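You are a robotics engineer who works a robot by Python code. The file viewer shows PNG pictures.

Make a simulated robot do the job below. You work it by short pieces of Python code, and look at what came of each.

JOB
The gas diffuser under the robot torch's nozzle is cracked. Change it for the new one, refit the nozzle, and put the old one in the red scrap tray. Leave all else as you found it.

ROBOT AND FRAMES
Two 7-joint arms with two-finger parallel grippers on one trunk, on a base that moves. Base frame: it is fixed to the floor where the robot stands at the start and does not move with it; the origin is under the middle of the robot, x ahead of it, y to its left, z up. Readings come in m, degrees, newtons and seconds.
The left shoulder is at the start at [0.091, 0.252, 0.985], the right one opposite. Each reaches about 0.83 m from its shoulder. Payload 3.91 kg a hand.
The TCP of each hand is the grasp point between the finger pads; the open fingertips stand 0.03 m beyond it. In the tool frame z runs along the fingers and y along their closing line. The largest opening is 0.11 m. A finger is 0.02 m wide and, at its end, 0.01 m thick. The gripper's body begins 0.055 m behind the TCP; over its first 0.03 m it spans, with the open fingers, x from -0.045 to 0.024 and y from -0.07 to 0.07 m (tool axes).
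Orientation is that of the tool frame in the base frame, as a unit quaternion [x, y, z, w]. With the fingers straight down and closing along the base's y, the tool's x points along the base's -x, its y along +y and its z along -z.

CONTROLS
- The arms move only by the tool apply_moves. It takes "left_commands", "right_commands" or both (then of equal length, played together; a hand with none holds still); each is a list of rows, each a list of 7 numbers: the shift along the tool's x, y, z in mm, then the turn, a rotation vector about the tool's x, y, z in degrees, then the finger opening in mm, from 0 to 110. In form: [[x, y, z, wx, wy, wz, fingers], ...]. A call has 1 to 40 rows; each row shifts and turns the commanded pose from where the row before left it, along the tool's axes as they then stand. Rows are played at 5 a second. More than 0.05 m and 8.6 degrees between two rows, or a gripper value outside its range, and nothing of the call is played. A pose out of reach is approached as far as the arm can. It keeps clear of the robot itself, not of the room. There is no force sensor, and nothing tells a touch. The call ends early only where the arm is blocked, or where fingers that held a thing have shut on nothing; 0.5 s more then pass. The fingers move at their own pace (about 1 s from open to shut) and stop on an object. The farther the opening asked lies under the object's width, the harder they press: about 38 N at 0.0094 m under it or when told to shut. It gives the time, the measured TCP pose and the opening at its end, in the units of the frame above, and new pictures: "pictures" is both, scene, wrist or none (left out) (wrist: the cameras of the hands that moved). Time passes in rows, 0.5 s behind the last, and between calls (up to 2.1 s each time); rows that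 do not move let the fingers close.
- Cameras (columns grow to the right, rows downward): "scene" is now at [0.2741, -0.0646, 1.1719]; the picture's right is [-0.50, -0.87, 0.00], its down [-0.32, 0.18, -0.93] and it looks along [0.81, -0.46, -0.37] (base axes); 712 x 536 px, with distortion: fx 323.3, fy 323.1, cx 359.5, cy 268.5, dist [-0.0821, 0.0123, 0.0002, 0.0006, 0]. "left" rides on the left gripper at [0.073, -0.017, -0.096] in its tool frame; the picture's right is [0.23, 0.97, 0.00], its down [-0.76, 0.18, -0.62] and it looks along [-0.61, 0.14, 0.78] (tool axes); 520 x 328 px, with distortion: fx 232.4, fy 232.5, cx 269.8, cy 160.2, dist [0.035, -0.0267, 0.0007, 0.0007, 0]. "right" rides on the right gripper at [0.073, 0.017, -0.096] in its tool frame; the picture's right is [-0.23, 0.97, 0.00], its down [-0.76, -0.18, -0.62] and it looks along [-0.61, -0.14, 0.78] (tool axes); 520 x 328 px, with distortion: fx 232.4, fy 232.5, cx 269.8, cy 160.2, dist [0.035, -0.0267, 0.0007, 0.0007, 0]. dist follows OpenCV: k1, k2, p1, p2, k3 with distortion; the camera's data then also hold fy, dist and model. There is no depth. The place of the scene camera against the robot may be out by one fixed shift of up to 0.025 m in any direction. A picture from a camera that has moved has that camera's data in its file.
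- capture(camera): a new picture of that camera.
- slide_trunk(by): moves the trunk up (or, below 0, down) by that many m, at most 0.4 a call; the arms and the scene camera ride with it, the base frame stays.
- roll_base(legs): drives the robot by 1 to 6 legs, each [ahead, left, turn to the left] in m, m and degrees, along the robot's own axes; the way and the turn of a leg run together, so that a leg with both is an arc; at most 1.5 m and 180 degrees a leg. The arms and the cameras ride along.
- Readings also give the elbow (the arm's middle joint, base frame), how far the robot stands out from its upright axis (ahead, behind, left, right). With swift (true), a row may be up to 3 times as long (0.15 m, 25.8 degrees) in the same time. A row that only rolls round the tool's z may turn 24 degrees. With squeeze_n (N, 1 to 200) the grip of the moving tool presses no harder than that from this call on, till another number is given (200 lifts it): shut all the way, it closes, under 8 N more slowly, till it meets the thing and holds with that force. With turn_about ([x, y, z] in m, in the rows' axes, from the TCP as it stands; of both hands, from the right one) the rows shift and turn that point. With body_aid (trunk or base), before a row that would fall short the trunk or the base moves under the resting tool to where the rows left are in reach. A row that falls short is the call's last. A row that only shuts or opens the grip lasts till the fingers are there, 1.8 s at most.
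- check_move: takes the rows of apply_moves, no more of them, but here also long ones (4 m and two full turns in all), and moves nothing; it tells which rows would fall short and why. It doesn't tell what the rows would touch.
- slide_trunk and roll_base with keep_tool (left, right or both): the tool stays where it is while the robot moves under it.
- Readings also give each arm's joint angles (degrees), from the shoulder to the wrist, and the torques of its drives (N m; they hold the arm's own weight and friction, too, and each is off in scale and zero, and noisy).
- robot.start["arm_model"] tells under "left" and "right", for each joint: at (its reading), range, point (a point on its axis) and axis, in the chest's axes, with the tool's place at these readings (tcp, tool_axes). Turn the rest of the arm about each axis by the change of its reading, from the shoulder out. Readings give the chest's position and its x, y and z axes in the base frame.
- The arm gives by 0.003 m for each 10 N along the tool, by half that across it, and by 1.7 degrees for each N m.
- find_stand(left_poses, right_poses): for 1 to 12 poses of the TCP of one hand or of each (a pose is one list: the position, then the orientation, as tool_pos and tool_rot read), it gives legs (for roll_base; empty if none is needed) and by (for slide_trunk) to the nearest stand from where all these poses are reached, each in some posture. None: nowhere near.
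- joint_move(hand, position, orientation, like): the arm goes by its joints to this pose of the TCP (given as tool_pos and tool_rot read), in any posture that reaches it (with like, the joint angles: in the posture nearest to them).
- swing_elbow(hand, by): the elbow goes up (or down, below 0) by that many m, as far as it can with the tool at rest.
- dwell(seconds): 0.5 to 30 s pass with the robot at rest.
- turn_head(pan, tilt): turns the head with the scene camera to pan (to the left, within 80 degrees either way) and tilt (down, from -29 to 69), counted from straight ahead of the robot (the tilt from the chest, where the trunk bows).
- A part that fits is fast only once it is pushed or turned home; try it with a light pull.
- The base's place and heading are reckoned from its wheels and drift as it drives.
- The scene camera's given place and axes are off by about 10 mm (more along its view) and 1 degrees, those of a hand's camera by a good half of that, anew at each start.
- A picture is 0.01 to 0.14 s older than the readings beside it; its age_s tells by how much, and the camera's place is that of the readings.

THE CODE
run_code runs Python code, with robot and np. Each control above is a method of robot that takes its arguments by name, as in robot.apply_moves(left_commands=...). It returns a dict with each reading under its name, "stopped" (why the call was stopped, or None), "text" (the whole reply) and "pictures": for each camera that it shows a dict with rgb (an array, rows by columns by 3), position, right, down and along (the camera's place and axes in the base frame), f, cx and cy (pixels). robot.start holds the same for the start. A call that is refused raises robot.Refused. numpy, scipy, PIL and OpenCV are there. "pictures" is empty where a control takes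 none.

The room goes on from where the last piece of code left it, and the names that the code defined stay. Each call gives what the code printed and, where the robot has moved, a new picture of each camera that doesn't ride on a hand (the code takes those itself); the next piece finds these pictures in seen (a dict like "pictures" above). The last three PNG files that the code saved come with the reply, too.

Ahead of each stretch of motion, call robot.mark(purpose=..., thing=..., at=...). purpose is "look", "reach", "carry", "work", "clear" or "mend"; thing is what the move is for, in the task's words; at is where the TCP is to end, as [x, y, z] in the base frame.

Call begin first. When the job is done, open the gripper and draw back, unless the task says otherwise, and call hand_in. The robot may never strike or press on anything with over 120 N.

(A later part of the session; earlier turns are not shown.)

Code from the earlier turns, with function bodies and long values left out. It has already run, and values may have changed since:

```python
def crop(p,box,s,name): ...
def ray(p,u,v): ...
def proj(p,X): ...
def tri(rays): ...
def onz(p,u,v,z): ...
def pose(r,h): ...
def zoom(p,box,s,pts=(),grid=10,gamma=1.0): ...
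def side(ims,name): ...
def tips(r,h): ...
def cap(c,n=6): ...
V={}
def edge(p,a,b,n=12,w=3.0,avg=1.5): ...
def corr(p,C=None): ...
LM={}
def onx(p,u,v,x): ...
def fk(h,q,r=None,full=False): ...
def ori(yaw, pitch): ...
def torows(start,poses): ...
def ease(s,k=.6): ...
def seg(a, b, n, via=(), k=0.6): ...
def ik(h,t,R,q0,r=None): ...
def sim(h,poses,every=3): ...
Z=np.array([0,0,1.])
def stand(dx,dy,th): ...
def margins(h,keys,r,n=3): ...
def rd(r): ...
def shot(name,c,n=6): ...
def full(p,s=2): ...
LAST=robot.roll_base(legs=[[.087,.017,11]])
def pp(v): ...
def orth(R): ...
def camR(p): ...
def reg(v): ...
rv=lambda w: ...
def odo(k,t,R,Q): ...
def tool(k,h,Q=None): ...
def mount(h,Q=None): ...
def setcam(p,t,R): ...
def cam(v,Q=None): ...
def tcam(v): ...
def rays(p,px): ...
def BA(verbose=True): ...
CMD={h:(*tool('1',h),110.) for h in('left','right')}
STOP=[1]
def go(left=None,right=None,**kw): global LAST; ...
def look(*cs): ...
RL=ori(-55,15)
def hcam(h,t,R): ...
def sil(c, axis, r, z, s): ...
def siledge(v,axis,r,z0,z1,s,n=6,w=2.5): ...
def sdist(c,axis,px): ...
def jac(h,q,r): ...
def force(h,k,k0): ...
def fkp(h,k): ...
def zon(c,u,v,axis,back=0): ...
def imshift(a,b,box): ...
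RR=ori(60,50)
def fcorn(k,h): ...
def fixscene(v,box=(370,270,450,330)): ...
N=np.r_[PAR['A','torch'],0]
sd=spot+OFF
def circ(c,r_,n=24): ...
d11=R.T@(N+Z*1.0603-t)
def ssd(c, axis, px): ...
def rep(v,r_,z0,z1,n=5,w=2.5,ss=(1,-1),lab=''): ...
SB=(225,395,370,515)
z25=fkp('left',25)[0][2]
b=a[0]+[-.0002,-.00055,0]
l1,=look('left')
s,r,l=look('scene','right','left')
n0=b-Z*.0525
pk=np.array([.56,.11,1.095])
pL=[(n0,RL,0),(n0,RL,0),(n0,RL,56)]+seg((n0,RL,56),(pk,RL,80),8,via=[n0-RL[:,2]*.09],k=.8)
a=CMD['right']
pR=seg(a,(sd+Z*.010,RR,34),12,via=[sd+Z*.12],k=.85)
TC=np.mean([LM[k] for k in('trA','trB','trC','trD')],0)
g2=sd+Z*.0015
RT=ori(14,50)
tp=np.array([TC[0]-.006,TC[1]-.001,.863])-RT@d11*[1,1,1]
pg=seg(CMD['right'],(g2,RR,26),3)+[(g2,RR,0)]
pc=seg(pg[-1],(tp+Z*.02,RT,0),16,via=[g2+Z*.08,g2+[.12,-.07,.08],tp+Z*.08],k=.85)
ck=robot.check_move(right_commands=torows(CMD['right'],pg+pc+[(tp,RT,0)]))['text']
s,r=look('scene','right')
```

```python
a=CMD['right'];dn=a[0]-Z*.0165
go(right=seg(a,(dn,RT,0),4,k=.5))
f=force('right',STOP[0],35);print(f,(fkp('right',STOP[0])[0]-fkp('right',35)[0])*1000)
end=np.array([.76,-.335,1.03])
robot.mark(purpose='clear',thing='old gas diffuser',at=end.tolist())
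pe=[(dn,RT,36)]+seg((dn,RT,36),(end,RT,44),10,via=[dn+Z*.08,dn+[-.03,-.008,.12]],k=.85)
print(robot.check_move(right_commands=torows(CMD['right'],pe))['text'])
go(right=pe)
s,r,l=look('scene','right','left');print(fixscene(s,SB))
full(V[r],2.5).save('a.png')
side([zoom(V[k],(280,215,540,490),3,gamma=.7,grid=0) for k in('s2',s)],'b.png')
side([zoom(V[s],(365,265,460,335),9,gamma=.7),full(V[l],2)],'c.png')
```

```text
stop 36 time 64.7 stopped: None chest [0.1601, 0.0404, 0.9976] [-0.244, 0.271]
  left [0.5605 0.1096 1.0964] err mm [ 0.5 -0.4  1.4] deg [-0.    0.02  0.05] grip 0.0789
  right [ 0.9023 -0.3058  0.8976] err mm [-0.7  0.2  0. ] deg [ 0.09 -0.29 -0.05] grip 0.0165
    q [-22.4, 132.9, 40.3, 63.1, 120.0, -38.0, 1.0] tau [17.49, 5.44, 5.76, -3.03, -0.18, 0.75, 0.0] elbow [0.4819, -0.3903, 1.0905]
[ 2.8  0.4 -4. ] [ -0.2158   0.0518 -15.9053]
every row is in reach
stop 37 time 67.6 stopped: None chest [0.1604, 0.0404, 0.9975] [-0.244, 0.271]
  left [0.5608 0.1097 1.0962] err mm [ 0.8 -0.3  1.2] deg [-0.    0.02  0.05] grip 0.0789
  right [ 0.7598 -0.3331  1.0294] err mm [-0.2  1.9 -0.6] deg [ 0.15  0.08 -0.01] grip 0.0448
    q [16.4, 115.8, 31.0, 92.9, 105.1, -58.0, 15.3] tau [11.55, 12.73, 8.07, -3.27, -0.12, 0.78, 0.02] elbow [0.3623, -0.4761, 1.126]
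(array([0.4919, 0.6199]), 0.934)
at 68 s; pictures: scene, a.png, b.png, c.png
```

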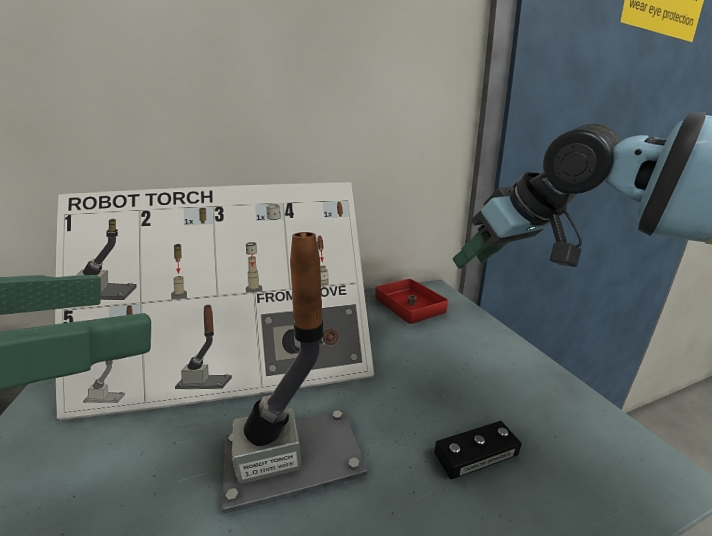

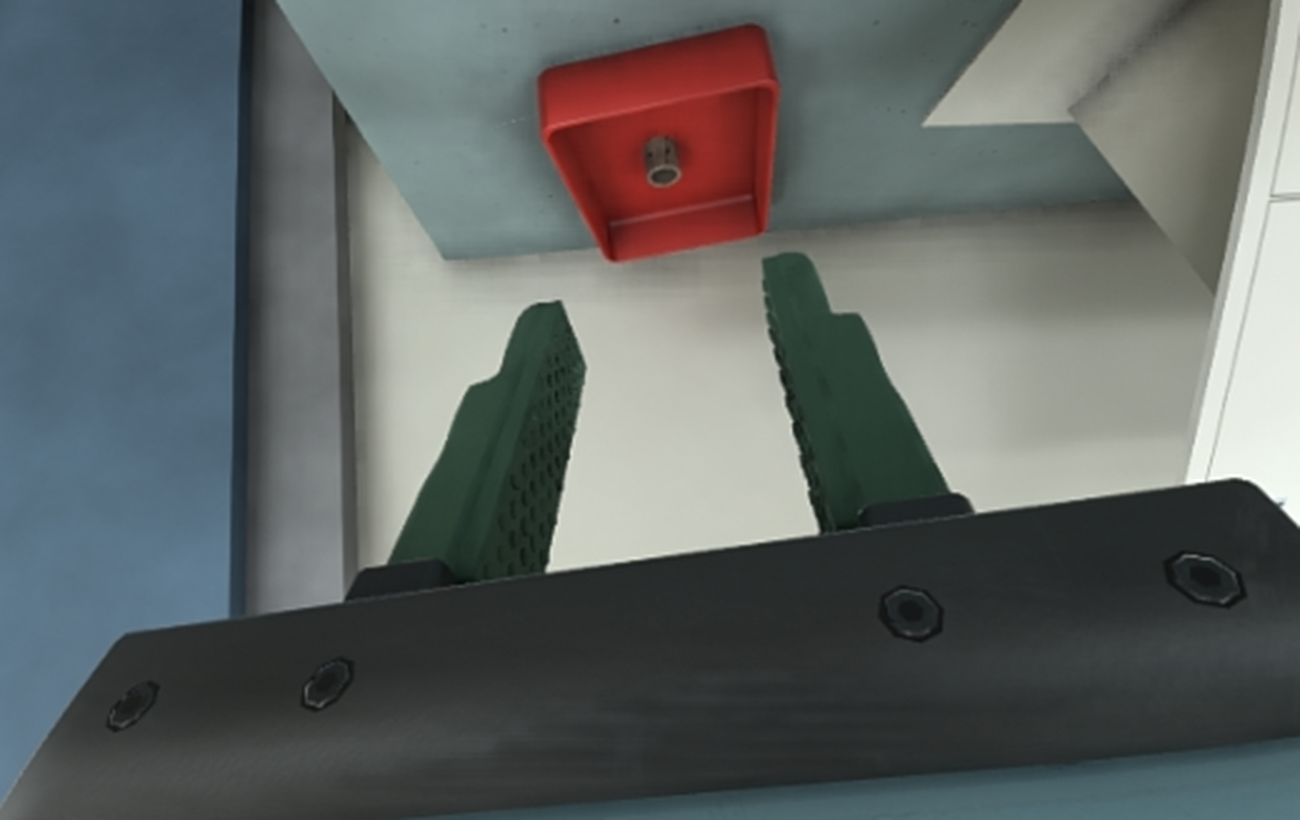

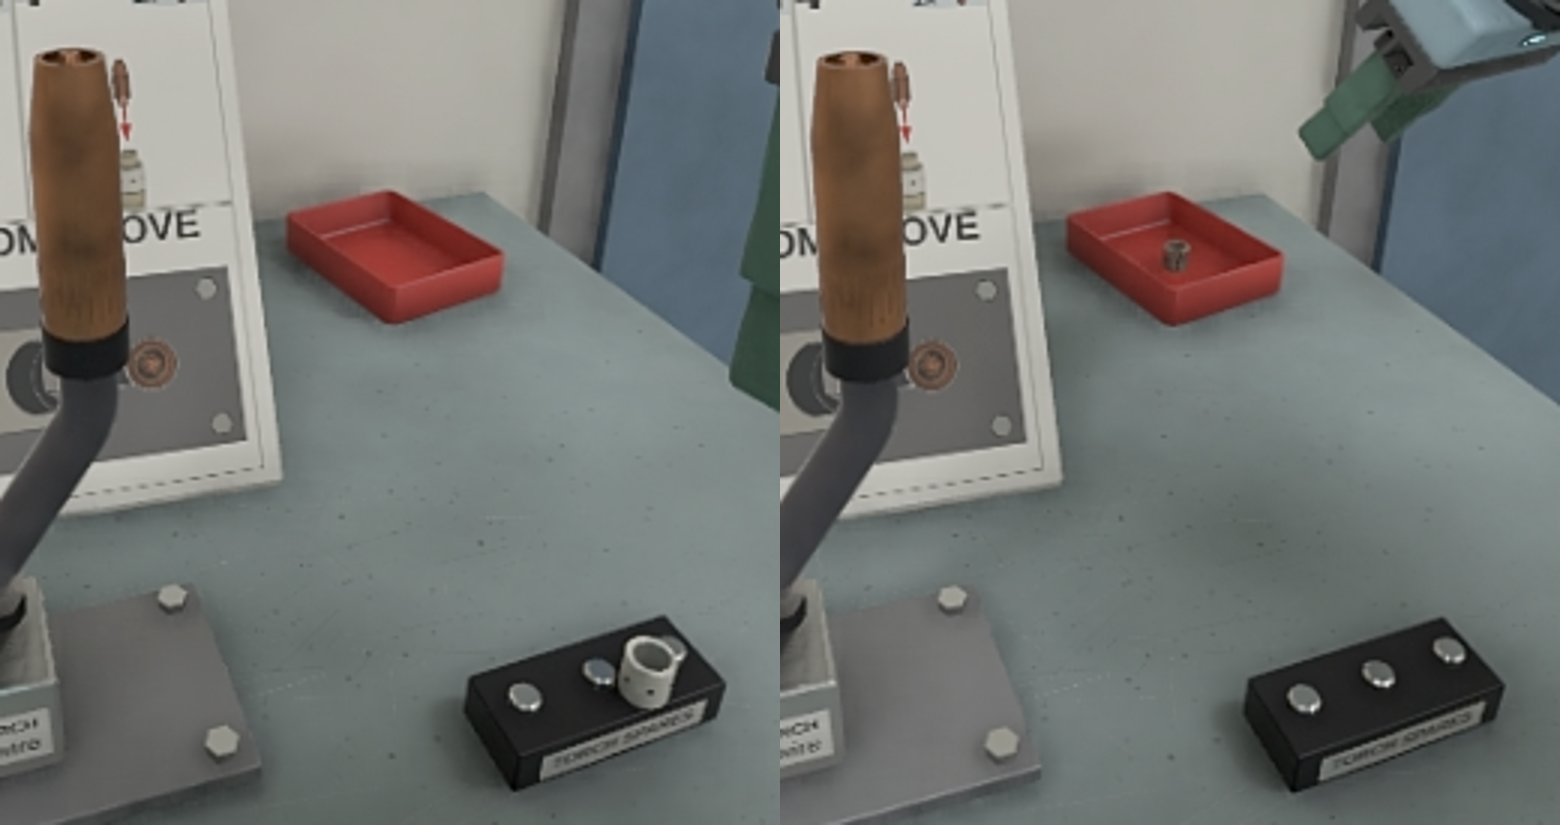

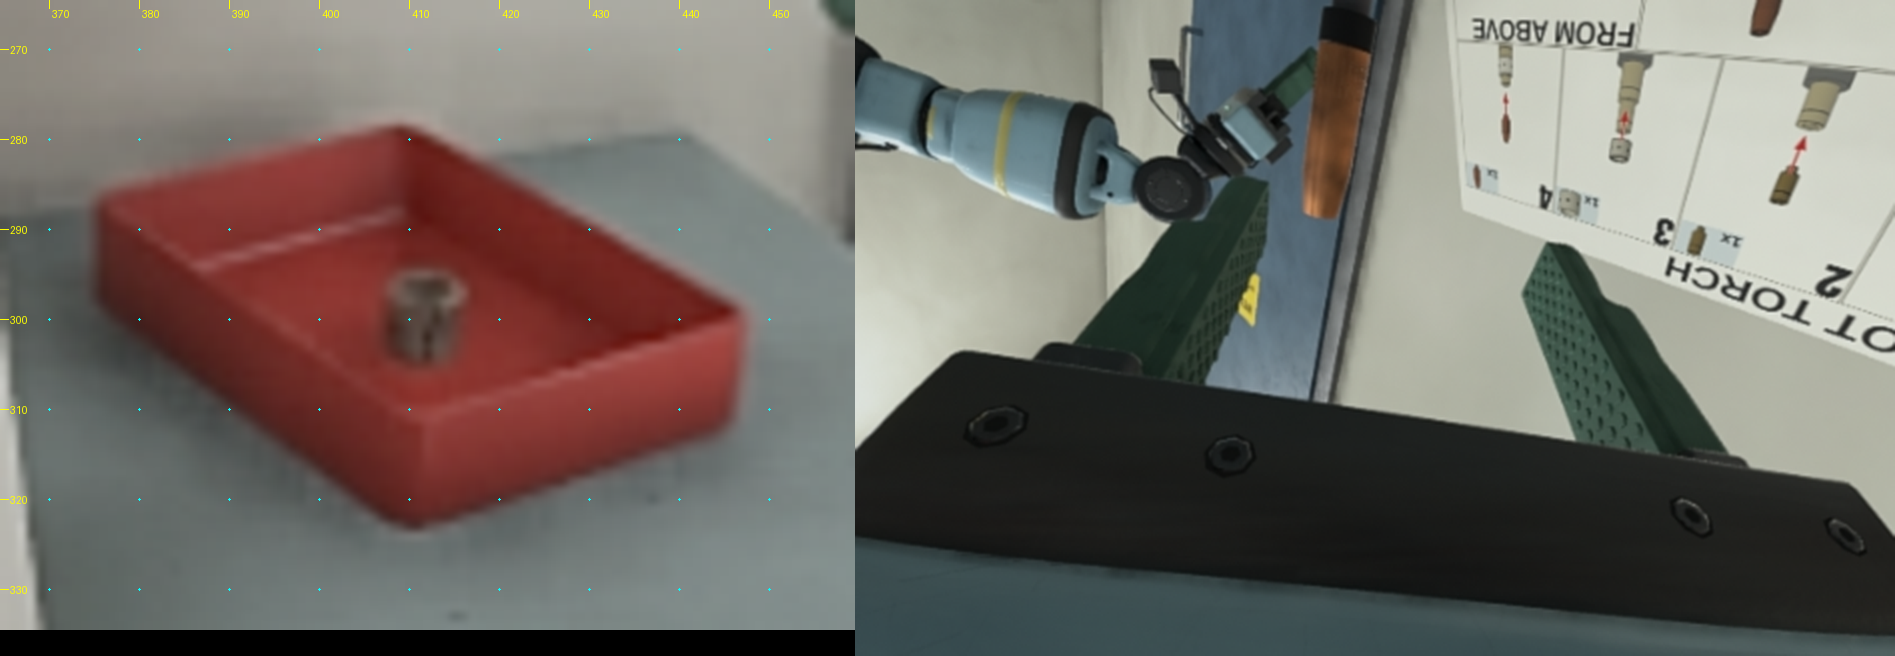

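Request:
hand_in()

```text
Handed in.
```

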